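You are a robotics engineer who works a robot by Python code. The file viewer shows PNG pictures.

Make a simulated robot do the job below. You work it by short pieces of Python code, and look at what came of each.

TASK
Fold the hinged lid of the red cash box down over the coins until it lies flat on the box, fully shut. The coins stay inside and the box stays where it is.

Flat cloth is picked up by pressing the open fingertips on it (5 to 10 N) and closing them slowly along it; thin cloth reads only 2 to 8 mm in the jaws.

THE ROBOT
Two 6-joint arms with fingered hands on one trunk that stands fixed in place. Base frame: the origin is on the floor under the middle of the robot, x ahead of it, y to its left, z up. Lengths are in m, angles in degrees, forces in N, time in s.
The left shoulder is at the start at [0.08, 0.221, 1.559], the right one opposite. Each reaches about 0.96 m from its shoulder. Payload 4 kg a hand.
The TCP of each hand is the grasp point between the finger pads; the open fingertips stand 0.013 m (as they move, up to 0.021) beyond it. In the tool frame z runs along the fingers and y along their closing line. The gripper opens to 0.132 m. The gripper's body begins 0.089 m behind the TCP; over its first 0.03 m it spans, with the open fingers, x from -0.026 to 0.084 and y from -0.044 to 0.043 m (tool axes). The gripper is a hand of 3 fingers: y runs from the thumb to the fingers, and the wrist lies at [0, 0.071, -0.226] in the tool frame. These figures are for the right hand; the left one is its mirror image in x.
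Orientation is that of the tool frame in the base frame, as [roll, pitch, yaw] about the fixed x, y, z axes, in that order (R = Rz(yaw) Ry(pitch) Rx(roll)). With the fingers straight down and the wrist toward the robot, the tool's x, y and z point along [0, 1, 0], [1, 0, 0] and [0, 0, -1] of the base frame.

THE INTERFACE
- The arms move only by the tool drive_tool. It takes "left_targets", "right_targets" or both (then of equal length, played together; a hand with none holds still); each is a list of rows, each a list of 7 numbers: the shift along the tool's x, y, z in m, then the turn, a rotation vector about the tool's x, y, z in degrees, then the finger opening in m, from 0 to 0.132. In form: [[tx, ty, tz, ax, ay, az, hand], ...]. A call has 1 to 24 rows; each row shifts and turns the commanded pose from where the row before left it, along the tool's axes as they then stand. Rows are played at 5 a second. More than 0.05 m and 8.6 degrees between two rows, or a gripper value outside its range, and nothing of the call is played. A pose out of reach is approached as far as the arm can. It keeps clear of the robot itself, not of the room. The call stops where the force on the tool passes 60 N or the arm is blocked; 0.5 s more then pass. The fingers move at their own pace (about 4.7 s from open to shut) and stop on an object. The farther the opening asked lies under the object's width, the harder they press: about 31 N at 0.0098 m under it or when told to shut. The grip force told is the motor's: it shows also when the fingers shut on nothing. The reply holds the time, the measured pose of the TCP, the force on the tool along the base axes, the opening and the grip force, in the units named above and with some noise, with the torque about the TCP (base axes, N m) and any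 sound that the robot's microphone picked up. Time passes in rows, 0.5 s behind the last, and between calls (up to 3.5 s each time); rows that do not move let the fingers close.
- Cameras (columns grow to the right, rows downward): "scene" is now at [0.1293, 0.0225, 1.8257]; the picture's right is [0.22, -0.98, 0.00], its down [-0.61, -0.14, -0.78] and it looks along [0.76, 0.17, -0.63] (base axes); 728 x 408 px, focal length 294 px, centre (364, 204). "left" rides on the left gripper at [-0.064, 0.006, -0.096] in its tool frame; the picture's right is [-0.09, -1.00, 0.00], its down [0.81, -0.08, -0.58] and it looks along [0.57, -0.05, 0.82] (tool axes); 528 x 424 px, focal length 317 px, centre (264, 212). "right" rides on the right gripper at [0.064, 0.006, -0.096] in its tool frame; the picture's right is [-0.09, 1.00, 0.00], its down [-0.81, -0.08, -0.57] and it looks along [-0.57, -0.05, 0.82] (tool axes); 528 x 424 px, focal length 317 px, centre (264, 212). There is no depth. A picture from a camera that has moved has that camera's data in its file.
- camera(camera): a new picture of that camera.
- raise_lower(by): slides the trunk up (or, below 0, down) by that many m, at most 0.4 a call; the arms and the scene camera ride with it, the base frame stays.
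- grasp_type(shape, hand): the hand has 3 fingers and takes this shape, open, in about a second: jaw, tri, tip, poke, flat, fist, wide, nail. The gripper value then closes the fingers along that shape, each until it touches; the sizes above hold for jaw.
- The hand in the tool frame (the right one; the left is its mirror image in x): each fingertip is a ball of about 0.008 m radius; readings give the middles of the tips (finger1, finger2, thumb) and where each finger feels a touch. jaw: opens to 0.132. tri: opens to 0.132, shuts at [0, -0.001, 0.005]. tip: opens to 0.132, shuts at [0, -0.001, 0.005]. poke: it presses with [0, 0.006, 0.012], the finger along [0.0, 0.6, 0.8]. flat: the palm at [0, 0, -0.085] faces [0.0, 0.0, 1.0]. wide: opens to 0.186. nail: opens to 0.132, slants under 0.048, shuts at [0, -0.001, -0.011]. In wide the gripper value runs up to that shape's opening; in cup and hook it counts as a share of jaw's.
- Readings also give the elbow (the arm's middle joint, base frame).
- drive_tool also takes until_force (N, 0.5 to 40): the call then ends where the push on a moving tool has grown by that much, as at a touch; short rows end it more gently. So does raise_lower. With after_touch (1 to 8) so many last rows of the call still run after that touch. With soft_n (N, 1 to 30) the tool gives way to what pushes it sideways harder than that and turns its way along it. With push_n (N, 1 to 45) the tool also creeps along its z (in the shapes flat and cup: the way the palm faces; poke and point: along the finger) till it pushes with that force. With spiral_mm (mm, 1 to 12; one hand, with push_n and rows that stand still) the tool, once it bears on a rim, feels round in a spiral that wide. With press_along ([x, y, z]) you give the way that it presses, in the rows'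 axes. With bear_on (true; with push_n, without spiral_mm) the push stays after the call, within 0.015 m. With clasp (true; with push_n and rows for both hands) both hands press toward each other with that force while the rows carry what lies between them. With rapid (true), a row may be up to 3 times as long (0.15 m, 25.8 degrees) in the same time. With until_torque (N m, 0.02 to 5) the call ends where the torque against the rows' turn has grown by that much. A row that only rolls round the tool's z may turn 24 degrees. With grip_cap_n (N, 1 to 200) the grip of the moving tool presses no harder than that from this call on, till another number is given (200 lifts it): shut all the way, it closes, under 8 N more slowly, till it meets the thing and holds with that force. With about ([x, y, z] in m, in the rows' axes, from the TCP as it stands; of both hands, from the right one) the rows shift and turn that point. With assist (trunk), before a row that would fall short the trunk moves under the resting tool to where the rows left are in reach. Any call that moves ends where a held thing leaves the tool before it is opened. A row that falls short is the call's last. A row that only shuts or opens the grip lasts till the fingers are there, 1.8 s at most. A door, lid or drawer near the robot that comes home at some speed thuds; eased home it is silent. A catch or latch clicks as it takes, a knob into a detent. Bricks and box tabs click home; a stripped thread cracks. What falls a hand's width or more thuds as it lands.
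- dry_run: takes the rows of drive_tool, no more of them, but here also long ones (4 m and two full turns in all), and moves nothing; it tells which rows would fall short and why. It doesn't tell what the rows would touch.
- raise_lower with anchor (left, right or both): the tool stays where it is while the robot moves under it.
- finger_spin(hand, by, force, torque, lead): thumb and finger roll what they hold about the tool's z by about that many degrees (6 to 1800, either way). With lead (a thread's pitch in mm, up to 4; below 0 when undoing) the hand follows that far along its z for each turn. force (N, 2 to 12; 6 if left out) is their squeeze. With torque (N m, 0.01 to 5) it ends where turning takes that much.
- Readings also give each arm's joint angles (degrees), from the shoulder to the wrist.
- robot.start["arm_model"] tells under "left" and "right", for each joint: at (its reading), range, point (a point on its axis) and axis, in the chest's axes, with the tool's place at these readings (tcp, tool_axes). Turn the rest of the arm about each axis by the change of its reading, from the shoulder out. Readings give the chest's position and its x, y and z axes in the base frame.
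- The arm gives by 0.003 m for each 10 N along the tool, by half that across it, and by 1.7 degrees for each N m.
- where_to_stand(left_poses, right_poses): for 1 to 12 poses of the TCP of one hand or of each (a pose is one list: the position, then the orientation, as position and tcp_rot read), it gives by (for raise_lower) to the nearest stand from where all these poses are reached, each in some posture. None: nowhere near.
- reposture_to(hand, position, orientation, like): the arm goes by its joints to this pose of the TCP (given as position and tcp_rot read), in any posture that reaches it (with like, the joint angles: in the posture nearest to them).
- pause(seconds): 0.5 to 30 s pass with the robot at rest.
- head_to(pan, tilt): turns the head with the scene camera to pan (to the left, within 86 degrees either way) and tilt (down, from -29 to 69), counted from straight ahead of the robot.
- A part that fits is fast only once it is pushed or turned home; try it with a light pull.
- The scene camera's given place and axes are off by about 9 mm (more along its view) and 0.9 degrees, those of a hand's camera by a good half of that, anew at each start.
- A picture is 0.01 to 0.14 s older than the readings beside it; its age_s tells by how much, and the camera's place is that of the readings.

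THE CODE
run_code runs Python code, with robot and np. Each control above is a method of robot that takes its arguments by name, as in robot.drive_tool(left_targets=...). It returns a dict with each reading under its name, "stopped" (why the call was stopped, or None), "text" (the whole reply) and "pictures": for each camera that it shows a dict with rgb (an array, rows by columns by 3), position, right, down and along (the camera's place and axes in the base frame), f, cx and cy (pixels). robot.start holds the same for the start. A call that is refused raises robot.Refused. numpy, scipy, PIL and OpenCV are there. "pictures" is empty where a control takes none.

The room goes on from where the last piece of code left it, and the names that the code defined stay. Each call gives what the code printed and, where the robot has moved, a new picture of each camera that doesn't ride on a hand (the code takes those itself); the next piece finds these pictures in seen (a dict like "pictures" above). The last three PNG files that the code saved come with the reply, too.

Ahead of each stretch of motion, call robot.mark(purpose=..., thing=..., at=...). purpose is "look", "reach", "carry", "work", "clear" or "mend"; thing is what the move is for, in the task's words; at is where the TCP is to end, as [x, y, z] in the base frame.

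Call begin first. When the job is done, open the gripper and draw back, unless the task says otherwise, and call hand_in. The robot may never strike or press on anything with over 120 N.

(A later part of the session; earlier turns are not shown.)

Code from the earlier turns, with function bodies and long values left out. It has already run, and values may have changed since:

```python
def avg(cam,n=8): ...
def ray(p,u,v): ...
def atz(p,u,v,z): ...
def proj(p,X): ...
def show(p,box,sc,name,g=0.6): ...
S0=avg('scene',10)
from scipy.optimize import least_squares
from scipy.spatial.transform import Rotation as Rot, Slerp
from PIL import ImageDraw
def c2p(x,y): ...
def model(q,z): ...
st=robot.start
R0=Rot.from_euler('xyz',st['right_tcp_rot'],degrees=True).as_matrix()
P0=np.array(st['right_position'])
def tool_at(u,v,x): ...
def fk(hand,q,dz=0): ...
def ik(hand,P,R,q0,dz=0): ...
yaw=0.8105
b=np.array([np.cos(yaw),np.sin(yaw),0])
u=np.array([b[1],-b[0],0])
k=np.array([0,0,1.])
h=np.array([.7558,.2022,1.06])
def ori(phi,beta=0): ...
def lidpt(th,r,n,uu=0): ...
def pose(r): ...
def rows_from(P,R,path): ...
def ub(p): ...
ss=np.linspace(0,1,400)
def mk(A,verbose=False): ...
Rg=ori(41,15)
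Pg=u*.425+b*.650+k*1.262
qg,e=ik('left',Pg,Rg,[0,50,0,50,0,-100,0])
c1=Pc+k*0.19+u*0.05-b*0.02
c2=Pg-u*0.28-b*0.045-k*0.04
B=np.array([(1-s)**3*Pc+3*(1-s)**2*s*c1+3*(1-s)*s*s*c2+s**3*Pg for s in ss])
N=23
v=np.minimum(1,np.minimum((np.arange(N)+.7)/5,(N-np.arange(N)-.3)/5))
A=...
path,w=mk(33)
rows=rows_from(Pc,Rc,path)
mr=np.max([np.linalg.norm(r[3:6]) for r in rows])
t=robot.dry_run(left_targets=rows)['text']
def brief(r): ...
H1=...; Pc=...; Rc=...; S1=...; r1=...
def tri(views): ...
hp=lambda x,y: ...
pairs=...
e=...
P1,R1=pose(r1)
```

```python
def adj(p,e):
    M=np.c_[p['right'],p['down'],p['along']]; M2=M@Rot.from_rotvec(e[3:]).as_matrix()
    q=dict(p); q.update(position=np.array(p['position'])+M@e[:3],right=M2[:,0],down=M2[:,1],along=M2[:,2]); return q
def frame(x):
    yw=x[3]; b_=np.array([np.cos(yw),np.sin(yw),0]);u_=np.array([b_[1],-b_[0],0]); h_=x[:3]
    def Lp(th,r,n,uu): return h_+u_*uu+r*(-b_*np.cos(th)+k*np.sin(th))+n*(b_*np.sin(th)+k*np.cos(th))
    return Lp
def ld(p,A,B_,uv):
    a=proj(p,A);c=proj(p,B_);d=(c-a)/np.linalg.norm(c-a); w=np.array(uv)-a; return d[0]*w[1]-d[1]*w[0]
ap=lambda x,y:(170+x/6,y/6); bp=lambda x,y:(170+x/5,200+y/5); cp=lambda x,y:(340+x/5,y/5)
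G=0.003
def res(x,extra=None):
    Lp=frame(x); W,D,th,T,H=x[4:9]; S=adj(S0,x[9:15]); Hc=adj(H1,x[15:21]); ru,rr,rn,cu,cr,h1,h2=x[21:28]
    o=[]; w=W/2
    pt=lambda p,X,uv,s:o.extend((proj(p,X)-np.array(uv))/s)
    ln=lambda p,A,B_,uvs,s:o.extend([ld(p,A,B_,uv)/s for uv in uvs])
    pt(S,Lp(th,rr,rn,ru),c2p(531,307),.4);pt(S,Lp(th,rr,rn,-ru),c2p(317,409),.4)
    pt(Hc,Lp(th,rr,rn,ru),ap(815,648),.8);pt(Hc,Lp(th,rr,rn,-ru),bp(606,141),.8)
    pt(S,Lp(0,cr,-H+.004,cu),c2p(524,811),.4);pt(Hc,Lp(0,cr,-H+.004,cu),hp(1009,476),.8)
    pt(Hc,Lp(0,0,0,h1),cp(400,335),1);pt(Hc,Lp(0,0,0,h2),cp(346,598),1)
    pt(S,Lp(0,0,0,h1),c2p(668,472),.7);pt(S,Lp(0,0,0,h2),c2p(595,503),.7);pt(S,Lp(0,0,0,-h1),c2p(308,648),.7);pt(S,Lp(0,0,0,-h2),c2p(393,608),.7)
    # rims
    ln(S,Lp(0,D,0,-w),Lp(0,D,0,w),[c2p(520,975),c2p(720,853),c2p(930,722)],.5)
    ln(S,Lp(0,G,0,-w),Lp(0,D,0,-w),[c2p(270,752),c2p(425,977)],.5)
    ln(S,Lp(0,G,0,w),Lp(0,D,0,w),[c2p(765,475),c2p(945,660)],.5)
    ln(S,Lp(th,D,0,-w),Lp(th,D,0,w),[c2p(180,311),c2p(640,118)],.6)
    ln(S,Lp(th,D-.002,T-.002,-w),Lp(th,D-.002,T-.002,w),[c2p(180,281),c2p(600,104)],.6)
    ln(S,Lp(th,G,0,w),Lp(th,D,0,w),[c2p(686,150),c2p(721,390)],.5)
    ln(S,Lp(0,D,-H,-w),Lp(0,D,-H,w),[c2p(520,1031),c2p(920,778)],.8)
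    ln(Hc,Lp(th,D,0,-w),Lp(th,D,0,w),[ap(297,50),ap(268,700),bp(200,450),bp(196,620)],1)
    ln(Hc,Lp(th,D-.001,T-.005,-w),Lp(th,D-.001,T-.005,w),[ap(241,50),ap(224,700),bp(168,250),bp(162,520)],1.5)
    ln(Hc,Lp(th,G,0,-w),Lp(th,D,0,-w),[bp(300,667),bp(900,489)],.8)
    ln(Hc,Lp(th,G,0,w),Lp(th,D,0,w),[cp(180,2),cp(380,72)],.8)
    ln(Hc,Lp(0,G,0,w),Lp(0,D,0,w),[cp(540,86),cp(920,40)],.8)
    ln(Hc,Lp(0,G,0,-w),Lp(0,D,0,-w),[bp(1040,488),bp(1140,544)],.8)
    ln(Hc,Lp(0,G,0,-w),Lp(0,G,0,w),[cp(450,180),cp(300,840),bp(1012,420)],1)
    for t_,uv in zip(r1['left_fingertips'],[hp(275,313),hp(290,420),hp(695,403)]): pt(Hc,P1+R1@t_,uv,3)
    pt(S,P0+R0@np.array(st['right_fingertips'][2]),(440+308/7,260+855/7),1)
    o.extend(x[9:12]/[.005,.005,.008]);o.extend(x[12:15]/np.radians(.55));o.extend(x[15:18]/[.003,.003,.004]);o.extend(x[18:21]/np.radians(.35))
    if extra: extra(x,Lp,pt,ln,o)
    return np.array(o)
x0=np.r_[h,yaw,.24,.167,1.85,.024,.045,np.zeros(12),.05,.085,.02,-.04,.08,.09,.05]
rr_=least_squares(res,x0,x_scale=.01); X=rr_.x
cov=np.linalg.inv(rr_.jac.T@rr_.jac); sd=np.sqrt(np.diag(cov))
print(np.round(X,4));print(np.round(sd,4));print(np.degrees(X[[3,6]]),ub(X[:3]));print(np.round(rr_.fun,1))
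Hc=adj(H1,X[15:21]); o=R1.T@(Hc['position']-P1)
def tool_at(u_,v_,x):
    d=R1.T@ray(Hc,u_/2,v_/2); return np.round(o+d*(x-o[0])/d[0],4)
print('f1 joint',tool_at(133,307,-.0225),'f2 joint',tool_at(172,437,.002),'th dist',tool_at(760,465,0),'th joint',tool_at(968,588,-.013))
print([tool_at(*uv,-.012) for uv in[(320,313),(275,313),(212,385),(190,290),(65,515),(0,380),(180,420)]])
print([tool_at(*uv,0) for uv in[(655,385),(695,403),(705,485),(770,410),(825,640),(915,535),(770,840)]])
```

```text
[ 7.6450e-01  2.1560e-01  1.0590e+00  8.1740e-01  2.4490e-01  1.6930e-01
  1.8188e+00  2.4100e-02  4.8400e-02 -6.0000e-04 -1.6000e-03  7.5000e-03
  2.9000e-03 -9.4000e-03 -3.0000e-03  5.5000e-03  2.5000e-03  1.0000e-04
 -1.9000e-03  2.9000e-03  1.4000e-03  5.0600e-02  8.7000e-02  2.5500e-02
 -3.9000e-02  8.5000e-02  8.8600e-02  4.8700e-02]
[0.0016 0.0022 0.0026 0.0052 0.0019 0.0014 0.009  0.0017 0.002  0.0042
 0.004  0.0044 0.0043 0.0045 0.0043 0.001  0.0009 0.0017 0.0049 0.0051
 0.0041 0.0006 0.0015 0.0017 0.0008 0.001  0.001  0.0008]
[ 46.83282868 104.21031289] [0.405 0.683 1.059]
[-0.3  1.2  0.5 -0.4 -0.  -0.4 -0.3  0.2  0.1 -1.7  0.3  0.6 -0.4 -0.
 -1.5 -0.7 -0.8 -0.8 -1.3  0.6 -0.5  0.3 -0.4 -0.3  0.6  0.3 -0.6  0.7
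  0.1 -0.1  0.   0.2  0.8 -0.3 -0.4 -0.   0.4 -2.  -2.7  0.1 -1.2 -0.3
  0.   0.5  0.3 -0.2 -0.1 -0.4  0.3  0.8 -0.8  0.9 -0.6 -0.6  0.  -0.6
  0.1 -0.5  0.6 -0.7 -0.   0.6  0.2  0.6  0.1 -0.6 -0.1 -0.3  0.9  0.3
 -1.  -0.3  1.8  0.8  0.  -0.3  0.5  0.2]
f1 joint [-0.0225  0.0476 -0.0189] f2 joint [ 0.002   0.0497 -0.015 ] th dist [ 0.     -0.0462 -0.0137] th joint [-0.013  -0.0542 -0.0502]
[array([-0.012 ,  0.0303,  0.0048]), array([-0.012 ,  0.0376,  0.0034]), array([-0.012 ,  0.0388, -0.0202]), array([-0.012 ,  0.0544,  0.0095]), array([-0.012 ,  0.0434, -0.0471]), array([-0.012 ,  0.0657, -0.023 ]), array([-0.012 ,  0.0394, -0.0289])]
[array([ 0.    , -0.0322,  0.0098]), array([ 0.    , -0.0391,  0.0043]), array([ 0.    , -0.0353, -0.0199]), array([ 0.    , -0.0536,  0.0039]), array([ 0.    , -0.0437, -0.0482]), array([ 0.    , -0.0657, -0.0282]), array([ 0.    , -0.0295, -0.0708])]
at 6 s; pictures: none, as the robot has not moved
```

```python
def setmodel(X):
    global h,b,u,D,T,TH0
    h=X[:3].copy(); b=np.array([np.cos(X[3]),np.sin(X[3]),0]); u=np.array([b[1],-b[0],0]); D=X[5]; T=0.0255; TH0=np.degrees(X[6])
setmodel(X); UU=0.052; BETA=15
def tolid(p,th):
    t=np.radians(th); d=p-h; return np.array([d@(-b*np.cos(t)+k*np.sin(t)),d@(b*np.sin(t)+k*np.cos(t)),d@u])
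def Ft(g): return np.array([0,g/2+.008,.005])
def Tt(g): return np.array([0,-g/2-.009,.004])
def chain(g):
    base=np.array([.036,-.09]); pts=np.array([[.038,.005],[.048,-.017],[.055,-.05],[.036,-.09]])-base
    a=np.arcsin((g-.06)/2/.095); M=np.array([[np.cos(a),np.sin(a)],[-np.sin(a),np.cos(a)]]); pts=pts@M.T+base
    s=np.linspace(0,3,40); return np.c_[np.interp(s,range(4),pts[:,0]),np.interp(s,range(4),pts[:,1])],np.interp(s,range(4),[.0085,.0095,.011,.012])
def sdbox(p,lo,hi):
    c=(np.array(lo)+hi)/2; e=(np.array(hi)-lo)/2; q=np.abs(p-c)-e; return np.linalg.norm(np.maximum(q,0),axis=1)+np.minimum(q.max(1),0)
def clear(P,R,g,th):
    c,rad=chain(g); out=[]
    for x,sg in((-.012,1),(.012,1),(0,-1)):
        W=np.array([P+R@[x,sg*y,z] for y,z in c]); l=np.array([tolid(w,th)[:2] for w in W])
        out.append(min((sdbox(l,[0,T-.002],[D,T])-rad).min(),(sdbox(l,[D-.002,0],[D,T])-rad).min()))
    l0=np.array([tolid(w,0)[:2] for w in W]); out.append((sdbox(l,[D-.002,0],[D,T])-rad).min()); out.append((sdbox(l0,[D-.002,-.048],[D,0])-rad).min())
    return np.round(out,4)   # finger1, finger2, thumb-lid, thumb-skirt, thumb-rim
Pc,Rc=P1,R1
F0=tolid(Pc+Rc@Ft(.06),TH0); print(F0)
F2=np.array([.163,.047,UU]); F1=np.array([.208,.045,UU])
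path=[];q=np.array(r1['left_joint angles']); N=9
for i in range(1,N+1):
    s=(1-np.cos(np.pi*i/N))/2; F=(1-s)**2*F0+2*s*(1-s)*F1+s*s*F2
    R=ori(41+(56-41)*s**1.5,BETA); P=lidpt(TH0,*F)-R@Ft(.06); path.append((P,R,.06))
path.append((P,R,.034))
for P,R,g in path:
    q,e=ik('left',P,R,q); print(np.round(P,3),np.round(q),round(e,4),clear(P,R,g,TH0),np.round(tolid(P+R@Tt(g),TH0),3))
rows=rows_from(Pc,Rc,path); print(robot.dry_run(left_targets=rows)['text'])
```

```text
[ 0.22150021 -0.06575511  0.02116728]
[0.759 0.178 1.262] [  -9.   38.    0.   87.   -0. -112.   45.] 0.0 [0.0729 0.0668 0.0861 0.0861 0.1902] [ 0.152 -0.095  0.023]
[0.773 0.186 1.255] [  -8.   40.    0.   83.    1. -110.   44.] 0.0 [0.0582 0.0524 0.0696 0.0696 0.1918] [ 0.15  -0.078  0.028]
[0.793 0.197 1.245] [  -6.   42.    0.   77.    2. -107.   43.] 0.0 [0.0407 0.0359 0.0492 0.0492 0.1939] [ 0.146 -0.055  0.034]
[0.812 0.208 1.232] [  -4.   46.    0.   70.    4. -104.   42.] 0.0 [0.0288 0.0256 0.0335 0.0335 0.1968] [ 0.139 -0.033  0.041]
[0.827 0.215 1.219] [  -3.   49.    0.   62.    7. -101.   42.] 0.0 [0.0187 0.0156 0.0302 0.0304 0.1986] [ 0.131 -0.017  0.046]
[0.835 0.219 1.207] [ -2.  52.   0.  55.   9. -99.  41.] 0.0 [0.0111 0.0119 0.021  0.0365 0.1978] [ 0.122 -0.007  0.05 ]
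[0.837 0.22  1.197] [ -1.  53.   0.  51.  11. -98.  41.] 0.0 [0.0094 0.0117 0.018  0.0432 0.1949] [ 0.114 -0.004  0.051]
[0.837 0.219 1.19 ] [ -1.  55.   0.  48.  12. -98.  41.] 0.0 [0.0078 0.0102 0.0182 0.0484 0.1917] [ 0.108 -0.005  0.052]
[0.837 0.218 1.188] [ -1.  55.   0.  47.  13. -98.  41.] 0.0 [0.007  0.0094 0.0186 0.0503 0.1903] [ 0.106 -0.005  0.052]
[0.837 0.218 1.188] [ -1.  55.   0.  47.  13. -98.  41.] 0.0 [-0.0029  0.0002  0.0104  0.0405  0.1955] [0.116 0.004 0.052]
every row is in reach
left fingertips at the last pose, as now bent (base frame): [[0.87, 0.235, 1.207], [0.855, 0.253, 1.202], [0.818, 0.197, 1.162]]
at 6 s; pictures: scene
```

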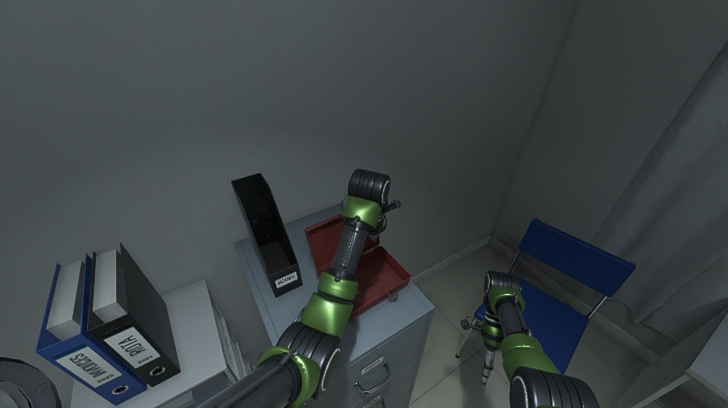

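```python
F2=np.array([.156,.042,UU]); F1=np.array([.212,.046,UU])
path=[];q=np.array(r1['left_joint angles']); N=9
for i in range(1,N+1):
    s=(1-np.cos(np.pi*i/N))/2; F=(1-s)**2*F0+2*s*(1-s)*F1+s*s*F2; g=.06-.018*s**2
    R=ori(41+(63-41)*s**1.5,BETA); P=lidpt(TH0,*F)-R@Ft(g); path.append((P,R,g))
ok=True
for P,R,g in path:
    q,e=ik('left',P,R,q); c=clear(P,R,g,TH0); ok&=c.min()>.003; print(np.round(P,3),np.round(q),round(e,4),c,np.round(tolid(P+R@Tt(g),TH0),3))
rows=rows_from(Pc,Rc,path); t=robot.dry_run(left_targets=rows)['text']; print(t)
if ok and 'every row' in t:
    robot.mark(purpose='reach',thing='hinged lid of the red cash box',at=path[-1][0].tolist())
    r2=robot.drive_tool(left_targets=rows); brief(r2)
    Pc,Rc=path[-1][:2]; P2,R2=pose(r2); print(P2-Pc)
    H2=avg('left',6); show(H2,(0,0,528,424),2,'h2.png',.7)
    S2=avg('scene',8); show(S2,(290,190,430,330),8,'s2.png')
```

```text
[0.759 0.178 1.262] [  -9.   38.    0.   87.    0. -112.   45.] 0.0 [0.073  0.067  0.0861 0.0861 0.1905] [ 0.153 -0.095  0.023]
[0.774 0.186 1.256] [  -8.   40.    0.   83.    1. -110.   44.] 0.0 [0.0587 0.0529 0.0695 0.0695 0.193 ] [ 0.151 -0.078  0.028]
[0.793 0.198 1.247] [  -6.   43.    0.   77.    3. -107.   44.] 0.0 [0.0417 0.0369 0.0486 0.0486 0.1968] [ 0.148 -0.055  0.034]
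[0.812 0.208 1.235] [  -4.   47.    0.   69.    6. -105.   43.] 0.0 [0.0296 0.0262 0.0313 0.0313 0.2017] [ 0.144 -0.034  0.041]
[0.827 0.215 1.223] [  -2.   51.    0.   60.    9. -103.   42.] 0.0 [0.0184 0.0148 0.0246 0.0246 0.2056] [ 0.138 -0.018  0.046]
[0.834 0.219 1.211] [  -1.   55.    0.   51.   13. -101.   41.] 0.0 [0.008  0.0082 0.0215 0.0278 0.2068] [ 0.131 -0.008  0.05 ]
[0.837 0.219 1.2  ] [   0.   58.    0.   44.   15. -100.   41.] 0.0 [0.0049 0.0077 0.0176 0.0328 0.2056] [ 0.125 -0.004  0.051]
[0.837 0.219 1.193] [  1.  60.   0.  39.  17. -99.  40.] 0.0 [0.0036 0.0065 0.0167 0.0368 0.2035] [ 0.12  -0.003  0.052]
[0.836 0.218 1.191] [  1.  61.   0.  37.  18. -99.  40.] 0.0 [0.0031 0.006  0.0168 0.0383 0.2025] [ 0.118 -0.003  0.052]
every row is in reach
left fingertips at the last pose, as now bent (base frame): [[0.871, 0.236, 1.206], [0.856, 0.254, 1.2], [0.816, 0.195, 1.169]]
{'stopped': None, 'clock': 9.0, 'left_position': [0.8375, 0.2183, 1.1893], 'left_tcp_rot': [152.3, 13.1, 130.1], 'left_ft_force': [1.0, 0.6, 0.4], 'left_wrist_torque': [0.02, 0.01, 0.0], 'left_grip_width': 0.0428, 'left_gripper_force': 0.0, 'left_shape': 'jaw', 'left_fingertips': [[-0.0121, 0.0288, 0.0052], [0.0117, 0.0296, 0.0047], [-0.0005, -0.0295, 0.0045]], 'left_joint angles': [1.0, 59.2, 0.0, 40.4, 18.1, -100.3, 40.8], 'left_elbow': [0.4217, 0.2278, 1.4007], "left joints allow a turn about the tool's z of": [70.0, -130.0], 'chest position': [0.0066, 0.0001, 1.5584]}
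[ 0.00111804  0.00021186 -0.00170747]
at 9 s; pictures: scene, h2.png, s2.png
```

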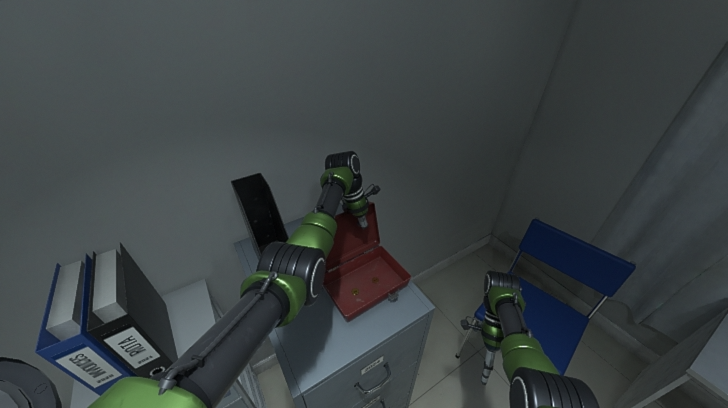

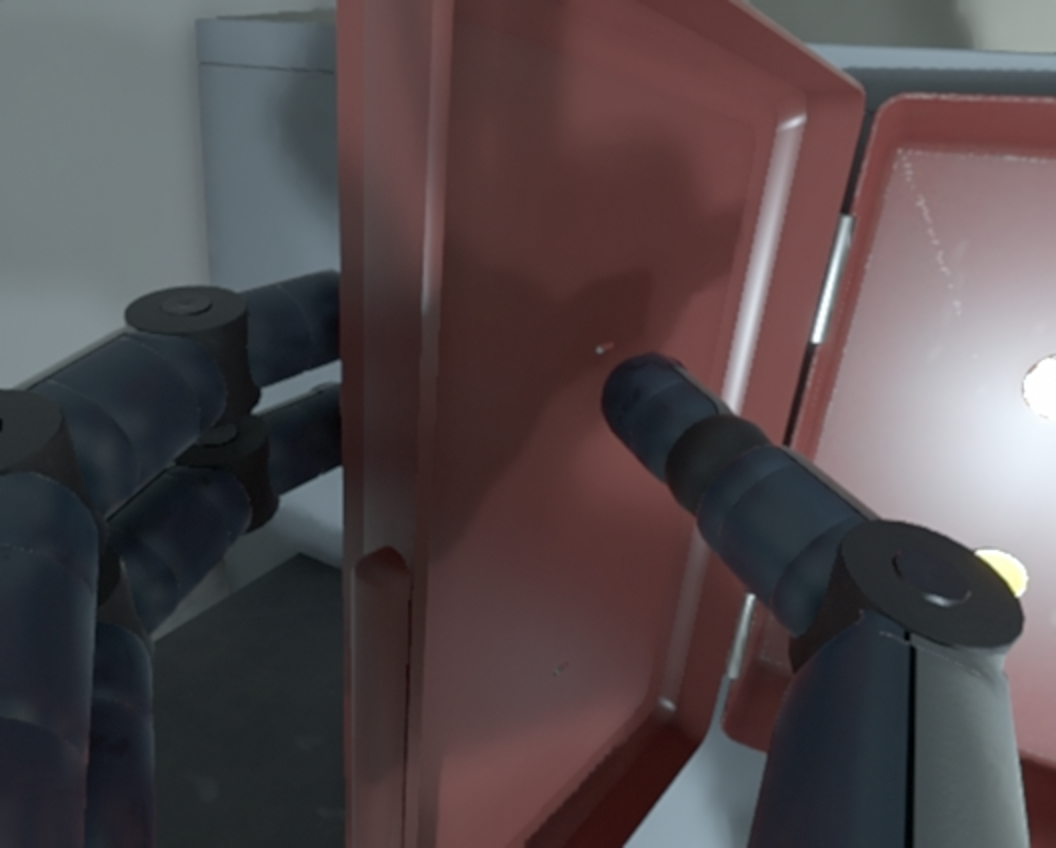

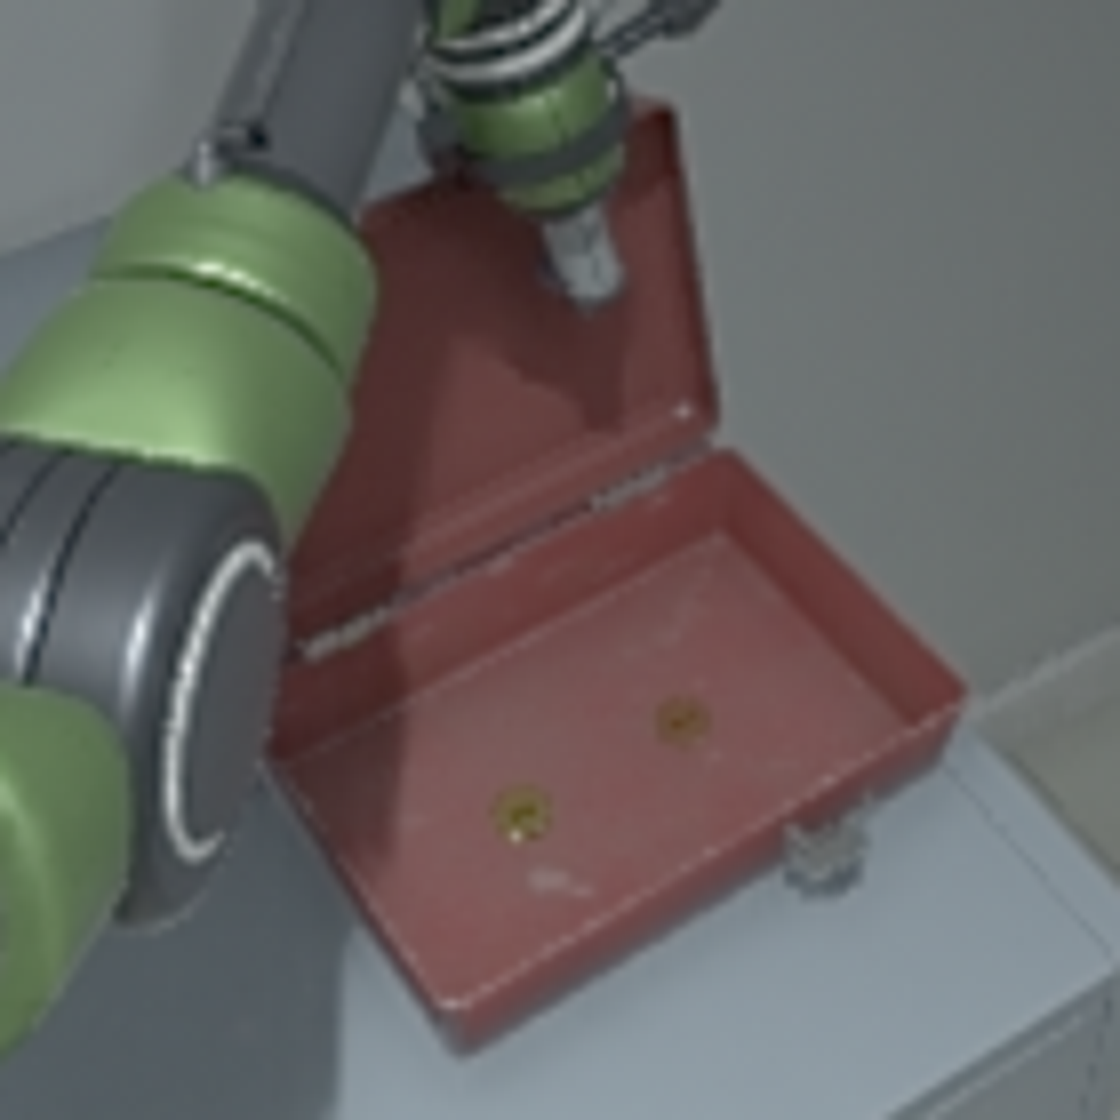

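```python
def extra(x,Lp,pt,ln,o):
    W,D_,th,T_,H=x[4:9]; ru,rr,rn,cu,cr,h1,h2=x[21:28]; w=W/2; C=adj(H2,x[15:21])
    pt(C,Lp(th,rr,rn,ru),hp(604,348),1);pt(C,Lp(th,rr,rn,-ru),hp(561,668),1)
    pt(C,Lp(0,0,0,h1),hp(848,215),1);pt(C,Lp(0,0,0,h2),hp(817,343),1);pt(C,Lp(0,0,0,-h2),hp(751,596),1);pt(C,Lp(0,0,0,-h1),hp(732,678),1)
    ln(C,Lp(th,D_,0,-w),Lp(th,D_,0,w),[hp(437,30),hp(423,400),hp(413,800)],3)
    ln(C,Lp(th,D_-.002,T_-.002,-w),Lp(th,D_-.002,T_-.002,w),[hp(337,30),hp(342,400),hp(345,800)],3)
    ln(C,Lp(0,G,0,w),Lp(0,D_,0,w),[hp(910,92),hp(1050,98)],1)
    ln(C,Lp(th,G,0,w),Lp(th,D_,0,w),[hp(745,0),hp(850,78)],1)
    ln(C,Lp(th,G,0,-w),Lp(th,D_,0,-w),[hp(697,750),hp(625,845)],1)
rr_=least_squares(lambda x:res(x,extra),X,x_scale=.01); X2=rr_.x
print(np.round(X2,4));print(np.round(np.sqrt(np.diag(np.linalg.inv(rr_.jac.T@rr_.jac))),4));print(np.degrees(X2[[3,6]]));print(np.round(rr_.fun,1))
def overlay(p,th,name,X,sc=2,box=None):
    im=show(p,box or (0,0,p['rgb'].shape[1],p['rgb'].shape[0]),sc,name,.7); d=ImageDraw.Draw(im); Lp=frame(X); w=X[4]/2; o=np.array(box[:2]) if box else 0
    for t_,n_,col in((0,0,'lime'),(np.radians(th),0,'yellow'),(np.radians(th),T,'cyan')):
        c=[Lp(t_,G,n_,-w),Lp(t_,G,n_,w),Lp(t_,X[5],n_,w),Lp(t_,X[5],n_,-w)]
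        for i in range(4):
            ps=[c[i]+(c[(i+1)%4]-c[i])*s for s in np.linspace(0,1,20)]; ps=[tuple(sc*(proj(p,a)-o)) for a in ps if (a-p['position'])@p['along']>.02]
            if len(ps)>1: d.line(ps,fill=col)
    im.save(name)
setmodel(X2); overlay(adj(H2,X2[15:21]),TH0,'h2.png',X2)
print(clear(P2,R2,.0428,TH0),tolid(P2+R2@Ft(.0428),TH0),tolid(P2+R2@Tt(.0428),TH0))
```

```text
[ 7.6380e-01  2.2120e-01  1.0563e+00  8.2250e-01  2.4740e-01  1.6960e-01
  1.8250e+00  2.3800e-02  5.0400e-02 -3.8000e-03 -2.5000e-03  3.6000e-03
  1.4000e-03 -1.2800e-02 -9.6000e-03  6.4000e-03  2.0000e-04  2.1000e-03
 -1.8800e-02 -4.5000e-03 -4.0000e-03  5.2100e-02  8.5100e-02  2.7900e-02
 -3.8400e-02  8.5600e-02  9.0100e-02  5.0000e-02]
[0.0007 0.0009 0.001  0.0041 0.0009 0.0007 0.0067 0.001  0.002  0.0042
 0.004  0.0033 0.0042 0.0042 0.0038 0.0009 0.0007 0.0013 0.0027 0.0043
 0.0034 0.0004 0.0008 0.0007 0.0008 0.0007 0.0005 0.0005]
[ 47.12490327 104.56526946]
[-0.1  1.5 -0.6  0.4  0.3 -0.1 -0.2  0.6  0.5 -1.4  0.1  0.7 -0.1 -0.1
 -1.5 -0.7 -0.4 -1.  -0.9  0.3 -0.8  0.2 -0.7 -0.3  1.3  0.8 -0.3  0.6
 -0.3  0.2  0.2  0.3  0.7 -0.4 -0.7 -0.4 -0.  -1.9 -2.8  0.9 -0.8 -0.4
 -0.2  0.5  0.1 -0.6 -0.6 -1.6  0.1  2.6 -0.2  0.2 -2.1 -1.5 -1.2 -1.
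  0.3  0.3 -0.2 -0.8 -0.5  0.6  0.7  0.9  0.6 -0.7 -0.8 -0.5  0.4  0.1
 -1.3 -1.   2.1  0.1  0.5 -3.1 -0.7 -0.6 -0.3  0.7 -0.5  0.1  0.4 -1.
 -0.5 -1.6 -0.1 -2.3 -1.1 -2.7 -0.1 -0.4  0.1  0.6  0.3 -0.5 -0.1  0.7
  0.5 -2.9  2.   2.3]
[-0.0007  0.0023  0.0209  0.0402  0.2014] [0.15668392 0.03825676 0.05741726] [ 0.11779571 -0.00718021  0.05693889]
at 9 s; pictures: h2.png
```

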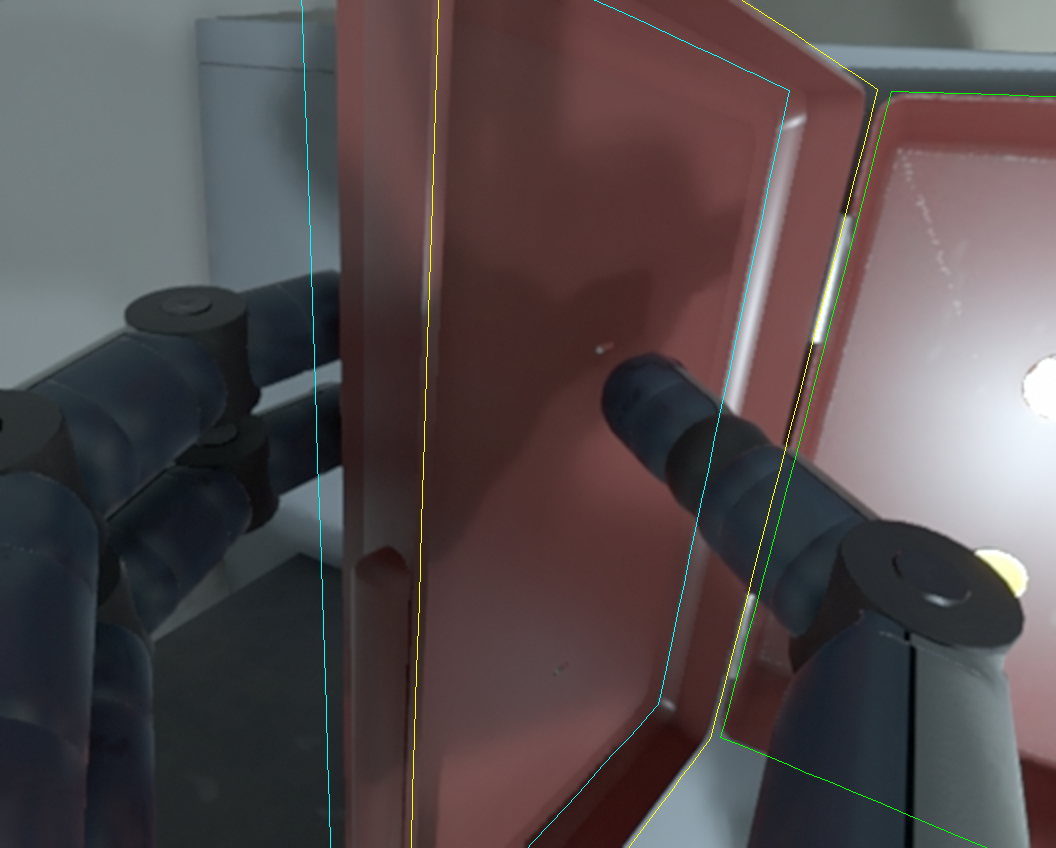

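```python
Pc,Rc=P2,R2; Fs=tolid(P2+R2@Ft(.0428),TH0); UU=Fs[2]
N=12; v=np.minimum(1,np.minimum((np.arange(N)+.7)/3,(N-np.arange(N)-.3)/2.5)); fr=np.cumsum(v)/v.sum()
path=[];q=np.array(r2['left_joint angles'])
for s in fr:
    th=TH0+(55-TH0)*s; phi=63+(40-63)*s; m=min(1,s/.45); g=.042-.019*m
    R=ori(phi,BETA); F=np.array([Fs[0]-.001*s,Fs[1]-.0025*s,UU]); P=lidpt(th,*F)-R@Ft(g); path.append((P,R,g))
    q,e=ik('left',P,R,q); print(round(th),np.round(P,3),np.round(q),round(e,4),clear(P,R,g,th),np.round(tolid(P+R@Tt(g),th),3))
rows=rows_from(Pc,Rc,path); t=robot.dry_run(left_targets=rows)['text']; print(t)
if 'every row' in t:
    robot.mark(purpose='work',thing='hinged lid of the red cash box',at=path[-1][0].tolist())
    r3=robot.drive_tool(left_targets=rows,grip_cap_n=8); print(r3['text'])
    Pc,Rc=path[-1][:2]; P3,R3=pose(r3); print(P3-Pc)
    H3=avg('left',6); overlay(adj(H3,X2[15:21]),55,'h3.png',X2)
    S3=avg('scene',8); overlay(adj(S3,X2[9:15]),55,'s3.png',X2,8,(290,190,430,330))
```

```text
103 [0.836 0.217 1.191] [  1.  60.   0.  38.  18. -99.  41.] 0.0 [-0.0005  0.0025  0.02    0.0383  0.2007] [ 0.119 -0.006  0.057]
100 [0.832 0.212 1.194] [   0.   57.    0.   44.   17. -100.   42.] 0.0 [-1.00e-04  3.00e-03  1.93e-02  3.53e-02  1.98e-01] [ 0.122 -0.005  0.057]
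96 [0.825 0.205 1.199] [  -1.   54.    0.   50.   15. -102.   43.] 0.0 [0.0004 0.0036 0.018  0.0305 0.1934] [ 0.126 -0.004  0.057]
91 [0.817 0.196 1.204] [  -2.   51.    0.   57.   13. -104.   44.] 0.0 [0.001  0.0042 0.0161 0.0253 0.1877] [ 0.131 -0.002  0.057]
86 [0.809 0.187 1.207] [  -4.   48.    0.   62.   12. -104.   45.] 0.0 [0.0011 0.0043 0.014  0.0201 0.1816] [0.135 0.    0.057]
80 [0.8   0.177 1.208] [  -5.   46.    0.   67.    9. -105.   46.] 0.0 [0.0009 0.0038 0.0128 0.0162 0.1739] [0.138 0.001 0.057]
75 [0.79  0.167 1.208] [  -7.   43.    0.   71.    7. -105.   47.] 0.0 [0.0008 0.0035 0.0139 0.0146 0.164 ] [0.139 0.    0.057]
70 [0.78  0.157 1.206] [  -9.   41.    0.   75.    5. -105.   48.] 0.0 [0.0007 0.0032 0.013  0.013  0.1537] [ 0.141 -0.001  0.057]
65 [0.771 0.146 1.202] [ -11.   38.    0.   78.    3. -104.   49.] 0.0 [0.0007 0.0028 0.0115 0.0115 0.143 ] [ 0.143 -0.002  0.057]
60 [0.762 0.136 1.198] [ -13.   36.    0.   80.    0. -103.   49.] 0.0 [0.0006 0.0025 0.01   0.01   0.132 ] [ 0.145 -0.002  0.057]
56 [0.755 0.13  1.194] [ -14.   35.    0.   81.   -2. -102.   50.] 0.0 [0.0006 0.0023 0.009  0.009  0.1243] [ 0.146 -0.003  0.057]
55 [0.753 0.127 1.192] [ -14.   34.    0.   82.   -2. -102.   50.] 0.0 [0.0006 0.0022 0.0086 0.0086 0.1211] [ 0.146 -0.003  0.057]
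every row is in reach
left fingertips at the last pose, as now bent (base frame): [[0.776, 0.134, 1.214], [0.763, 0.154, 1.209], [0.743, 0.116, 1.167]]
clock: 12.1
left_position: [0.7526, 0.1284, 1.1943]
left_tcp_rot: [128.8, 9.4, 125.2]
left_ft_force: [-0.5, 0.1, -1.2]
left_wrist_torque: [0.04, -0.03, 0.0]
left_grip_width: 0.0227
left_gripper_force: 0.1
left_shape: jaw
left_fingertips: [[-0.0123, 0.0197, 0.0056], [0.0124, 0.0189, 0.0044], [0.0003, -0.0232, 0.0046]]
left_touch: [-, -, [-0.0013, -0.0249, -0.0181]]
left_joint angles: [-14.7, 33.5, 0.0, 83.7, -2.6, -102.6, 49.9]
left_elbow: [0.3109, 0.1629, 1.2667]
right_position: [0.6008, -0.2206, 0.9419]
right_tcp_rot: [-180.0, 0.0, 90.1]
right_ft_force: [-0.1, 0.2, 0.8]
right_wrist_torque: [0.0, -0.01, -0.01]
right_grip_width: 0.1319
right_gripper_force: 0.1
right_shape: jaw
right_fingertips: [[0.012, 0.074, 0.0052], [-0.0123, 0.0736, 0.0055], [-0.0004, -0.0747, 0.0045]]
right_joint angles: [0.0, 39.0, 0.0, 36.8, 0.0, -115.7, 0.1]
right_elbow: [0.3426, -0.2197, 1.292]
left joints allow a turn about the tool's z of: [230.0, -120.0]
trunk travel left (down, up): [-0.811, 0.029]
chest position: [0.0049, -0.001, 1.5583]
chest axes: [[1.0, 0.0, -0.0036], [0.0, 1.0, 0.0003], [0.0036, -0.0003, 1.0]]
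head pan, tilt: [12.5, 38.7]
[-0.00041421  0.00123691  0.00182393]
at 12 s; pictures: scene, h3.png, s3.png
```

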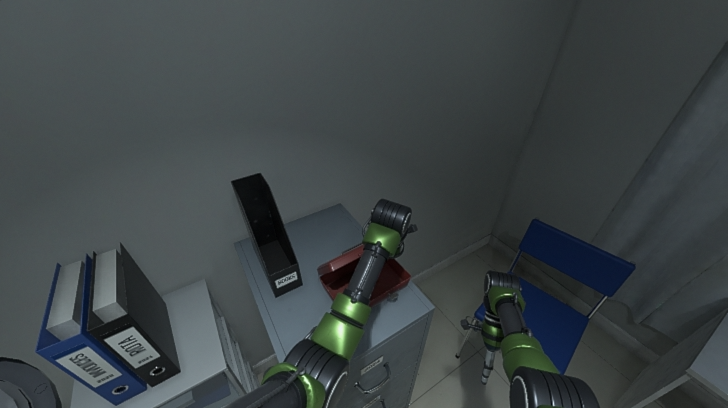

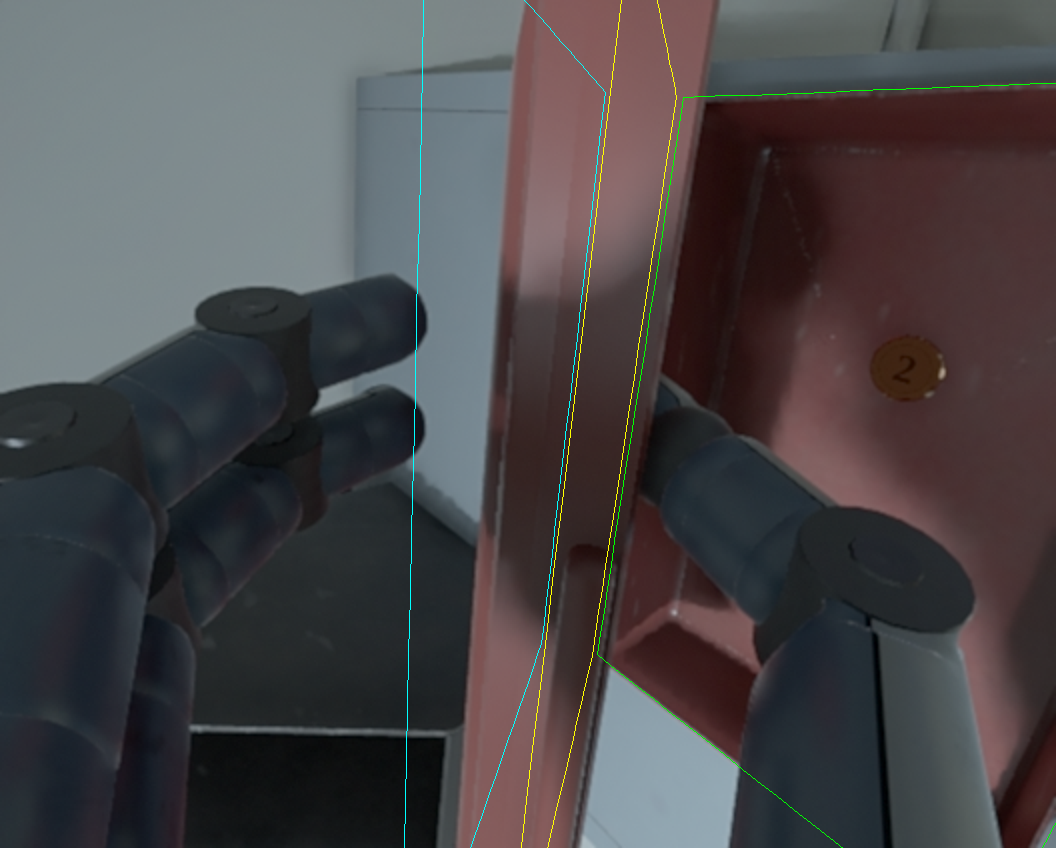

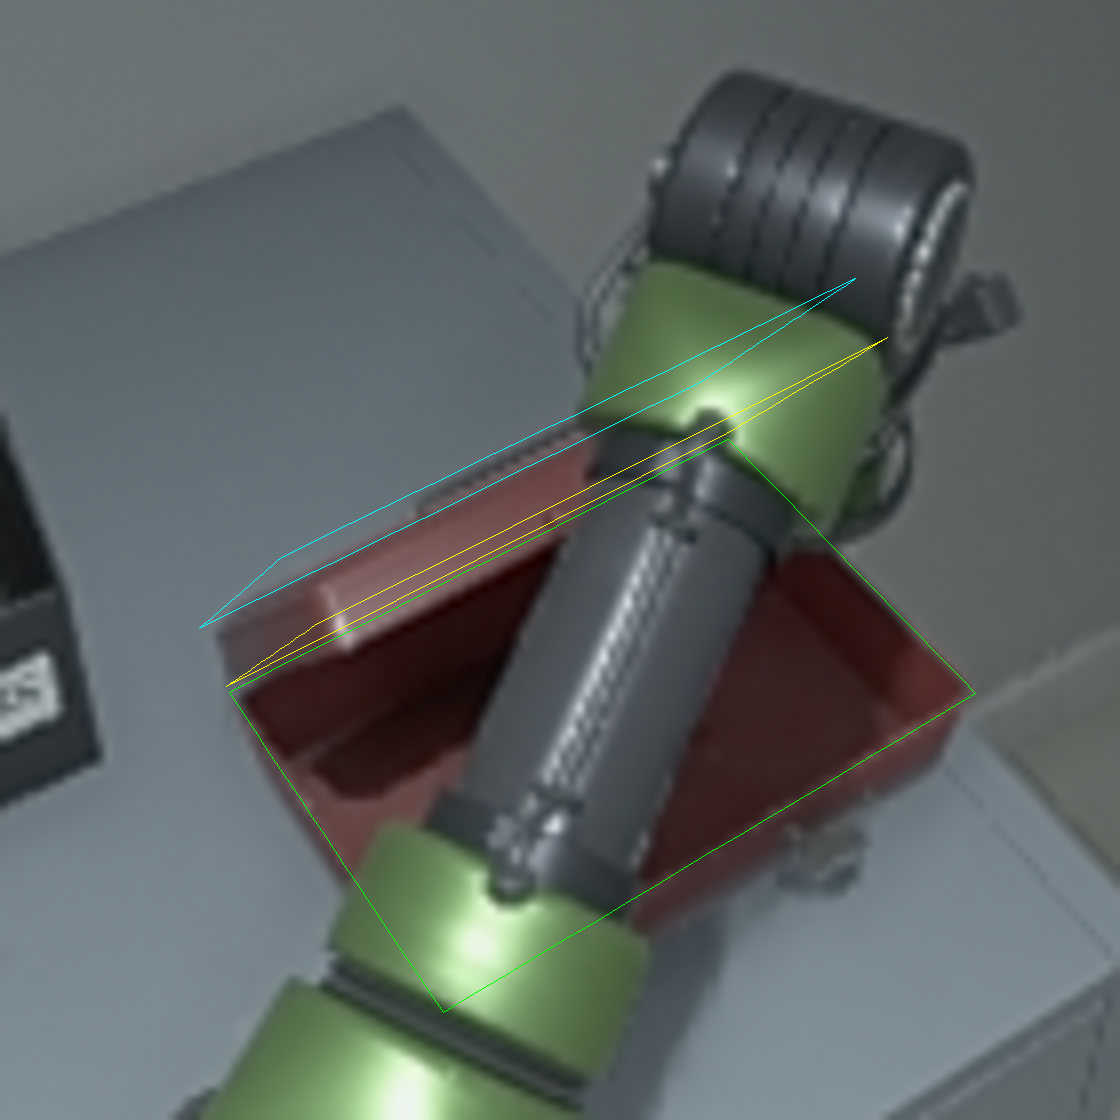

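```python
ct=np.array([-0.0013,-0.0249,-0.0181]); cw=P3+R3@ct; l=tolid(cw,0); thc=np.degrees(np.arctan2(l[1],l[0])); rc=np.hypot(l[0],l[1]); print(thc,rc,l[2])
Pc,Rc=P3,R3
def ctool(g,slide):
    base=np.array([-.036,-.09]); a=-(np.arcsin((g-.06)/2/.095)-np.arcsin((.023-.06)/2/.095)); M=np.array([[np.cos(a),np.sin(a)],[-np.sin(a),np.cos(a)]])
    p=ct[1:]+slide*np.array([np.sin(np.radians(32)),np.cos(np.radians(32))]); return np.r_[ct[0],M@(p-base)+base]
N=12; v=np.minimum(1,np.minimum((np.arange(N)+.7)/2.5,(N-np.arange(N)-.3)/4)); fr=np.cumsum(v)/v.sum()
path=[];q=np.array(r3['left_joint angles'])
for s in fr:
    th=thc+(9.5-thc)*s; g=.023+.021*min(1,s*1.15); R=ori(40,BETA); sd_=.010*max(0,(s-.55)/.45)
    P=lidpt(th,rc,0,l[2])-R@ctool(g,sd_); path.append((P,R,g))
    q,e=ik('left',P,R,q); print(round(th),np.round(P,3),np.round(q),round(e,4),clear(P,R,g,th),np.round(tolid(P+R@Tt(g),0),3),np.round(fk('left',q)[2][3],2))
rows=rows_from(Pc,Rc,path); t=robot.dry_run(left_targets=rows)['text']; print(t)
if 'every row' in t and abs(rc-D)<.006:
    robot.mark(purpose='work',thing='hinged lid of the red cash box',at=path[-1][0].tolist())
    r4=robot.drive_tool(left_targets=rows); print(r4['text'])
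    Pc,Rc=path[-1][:2]; P4,R4=pose(r4); print(P4-Pc)
    H4=avg('left',6); overlay(adj(H4,X2[15:21]),9.5,'h4.png',X2); show(H4,(0,0,528,424),2,'h4raw.png',.6)
    S4=avg('scene',8); overlay(adj(S4,X2[9:15]),9.5,'s4.png',X2,8,(290,210,430,350))
```

```text
51.07511379176529 0.16746801344106546 0.05138287566216068
50 [0.751 0.127 1.192] [ -15.   34.    0.   82.   -2. -102.   50.] 0.0 [ 0.0135  0.0145 -0.0009 -0.0009  0.1201] [0.089 0.117 0.056] [0.31 0.16 1.27]
47 [0.746 0.122 1.187] [ -15.   33.    0.   83.   -3. -101.   51.] 0.0 [ 0.0144  0.0151 -0.0009 -0.0009  0.1129] [0.096 0.111 0.056] [0.31 0.16 1.27]
42 [0.74  0.116 1.178] [ -16.   32.    0.   83.   -3. -101.   52.] 0.0 [ 0.0156  0.0158 -0.0009 -0.0009  0.1016] [0.105 0.102 0.056] [0.3  0.16 1.26]
38 [0.735 0.11  1.169] [ -17.   31.    0.   83.   -3. -100.   52.] 0.0 [ 0.0165  0.0162 -0.0009 -0.0009  0.0897] [0.114 0.091 0.056] [0.3  0.15 1.26]
33 [0.73  0.105 1.159] [-17.  30.   0.  83.  -3. -99.  53.] 0.0 [ 0.017   0.0163 -0.0009 -0.0009  0.0772] [0.122 0.08  0.056] [0.29 0.15 1.25]
29 [0.726 0.1   1.148] [-18.  29.   0.  83.  -3. -98.  54.] 0.0 [ 0.0172  0.016  -0.001  -0.001   0.0645] [0.129 0.069 0.056] [0.28 0.15 1.25]
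24 [0.72  0.095 1.138] [-19.  28.   0.  83.  -3. -96.  54.] 0.0 [ 0.0165  0.0148 -0.001  -0.001   0.0519] [0.137 0.057 0.055] [0.28 0.15 1.25]
19 [0.715 0.091 1.127] [-19.  27.   0.  82.  -4. -95.  55.] 0.0 [ 0.0157  0.0136 -0.0011 -0.0011  0.0394] [0.145 0.045 0.055] [0.27 0.15 1.24]
15 [0.712 0.087 1.116] [-20.  26.   0.  82.  -4. -94.  55.] 0.0 [ 0.0151  0.0125 -0.0012 -0.0012  0.0276] [0.151 0.034 0.054] [0.27 0.15 1.24]
12 [0.709 0.085 1.108] [-20.  26.   0.  81.  -4. -93.  56.] 0.0 [ 0.0132  0.0103 -0.0012 -0.0012  0.0189] [0.154 0.025 0.054] [0.27 0.15 1.24]
10 [0.707 0.083 1.103] [-20.  25.   0.  81.  -4. -92.  56.] 0.0 [ 0.012   0.0089 -0.0013 -0.0013  0.0134] [0.157 0.02  0.053] [0.26 0.15 1.24]
10 [0.707 0.083 1.101] [-20.  25.   0.  80.  -4. -92.  56.] 0.0 [ 0.0115  0.0084 -0.0014 -0.0014  0.0111] [0.157 0.018 0.053] [0.26 0.15 1.24]
every row is in reach
left fingertips at the last pose, as now bent (base frame): [[0.727, 0.084, 1.112], [0.713, 0.103, 1.108], [0.702, 0.073, 1.078]]
clock: 15.0
left_position: [0.707, 0.0815, 1.0988]
left_tcp_rot: [129.0, 9.8, 125.6]
left_ft_force: [0.1, 0.4, -2.1]
left_wrist_torque: [0.04, -0.04, 0.0]
left_grip_width: 0.0429
left_gripper_force: 0.1
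left_shape: jaw
left_fingertips: [[-0.0116, 0.0307, 0.0056], [0.012, 0.0299, 0.0055], [-0.0005, -0.0305, 0.0045]]
left_touch: [-, -, [-0.0004, -0.0299, -0.0111]]
left_joint angles: [-20.7, 24.9, 0.0, 81.5, -3.9, -92.0, 56.7]
left_elbow: [0.2585, 0.1528, 1.2321]
right_position: [0.6008, -0.2207, 0.9419]
right_tcp_rot: [-180.0, 0.0, 90.1]
right_ft_force: [0.0, -0.1, -0.3]
right_wrist_torque: [0.0, 0.02, -0.01]
right_grip_width: 0.1319
right_gripper_force: 0.0
right_shape: jaw
right_fingertips: [[0.012, 0.074, 0.0052], [-0.0123, 0.0736, 0.0055], [-0.0004, -0.0747, 0.0045]]
right_joint angles: [0.0, 39.0, 0.0, 36.8, 0.0, -115.7, 0.1]
right_elbow: [0.3426, -0.2197, 1.292]
left joints allow a turn about the tool's z of: [240.0, -100.0]
trunk travel left (down, up): [-0.811, 0.029]
chest position: [0.0049, -0.0011, 1.5583]
chest axes: [[1.0, 0.0, -0.0036], [0.0, 1.0, 0.0004], [0.0036, -0.0004, 1.0]]
head pan, tilt: [12.5, 38.7]
[ 0.00043032 -0.00129721 -0.00170232]
at 15 s; pictures: scene, h4.png, h4raw.png, s4.png
```

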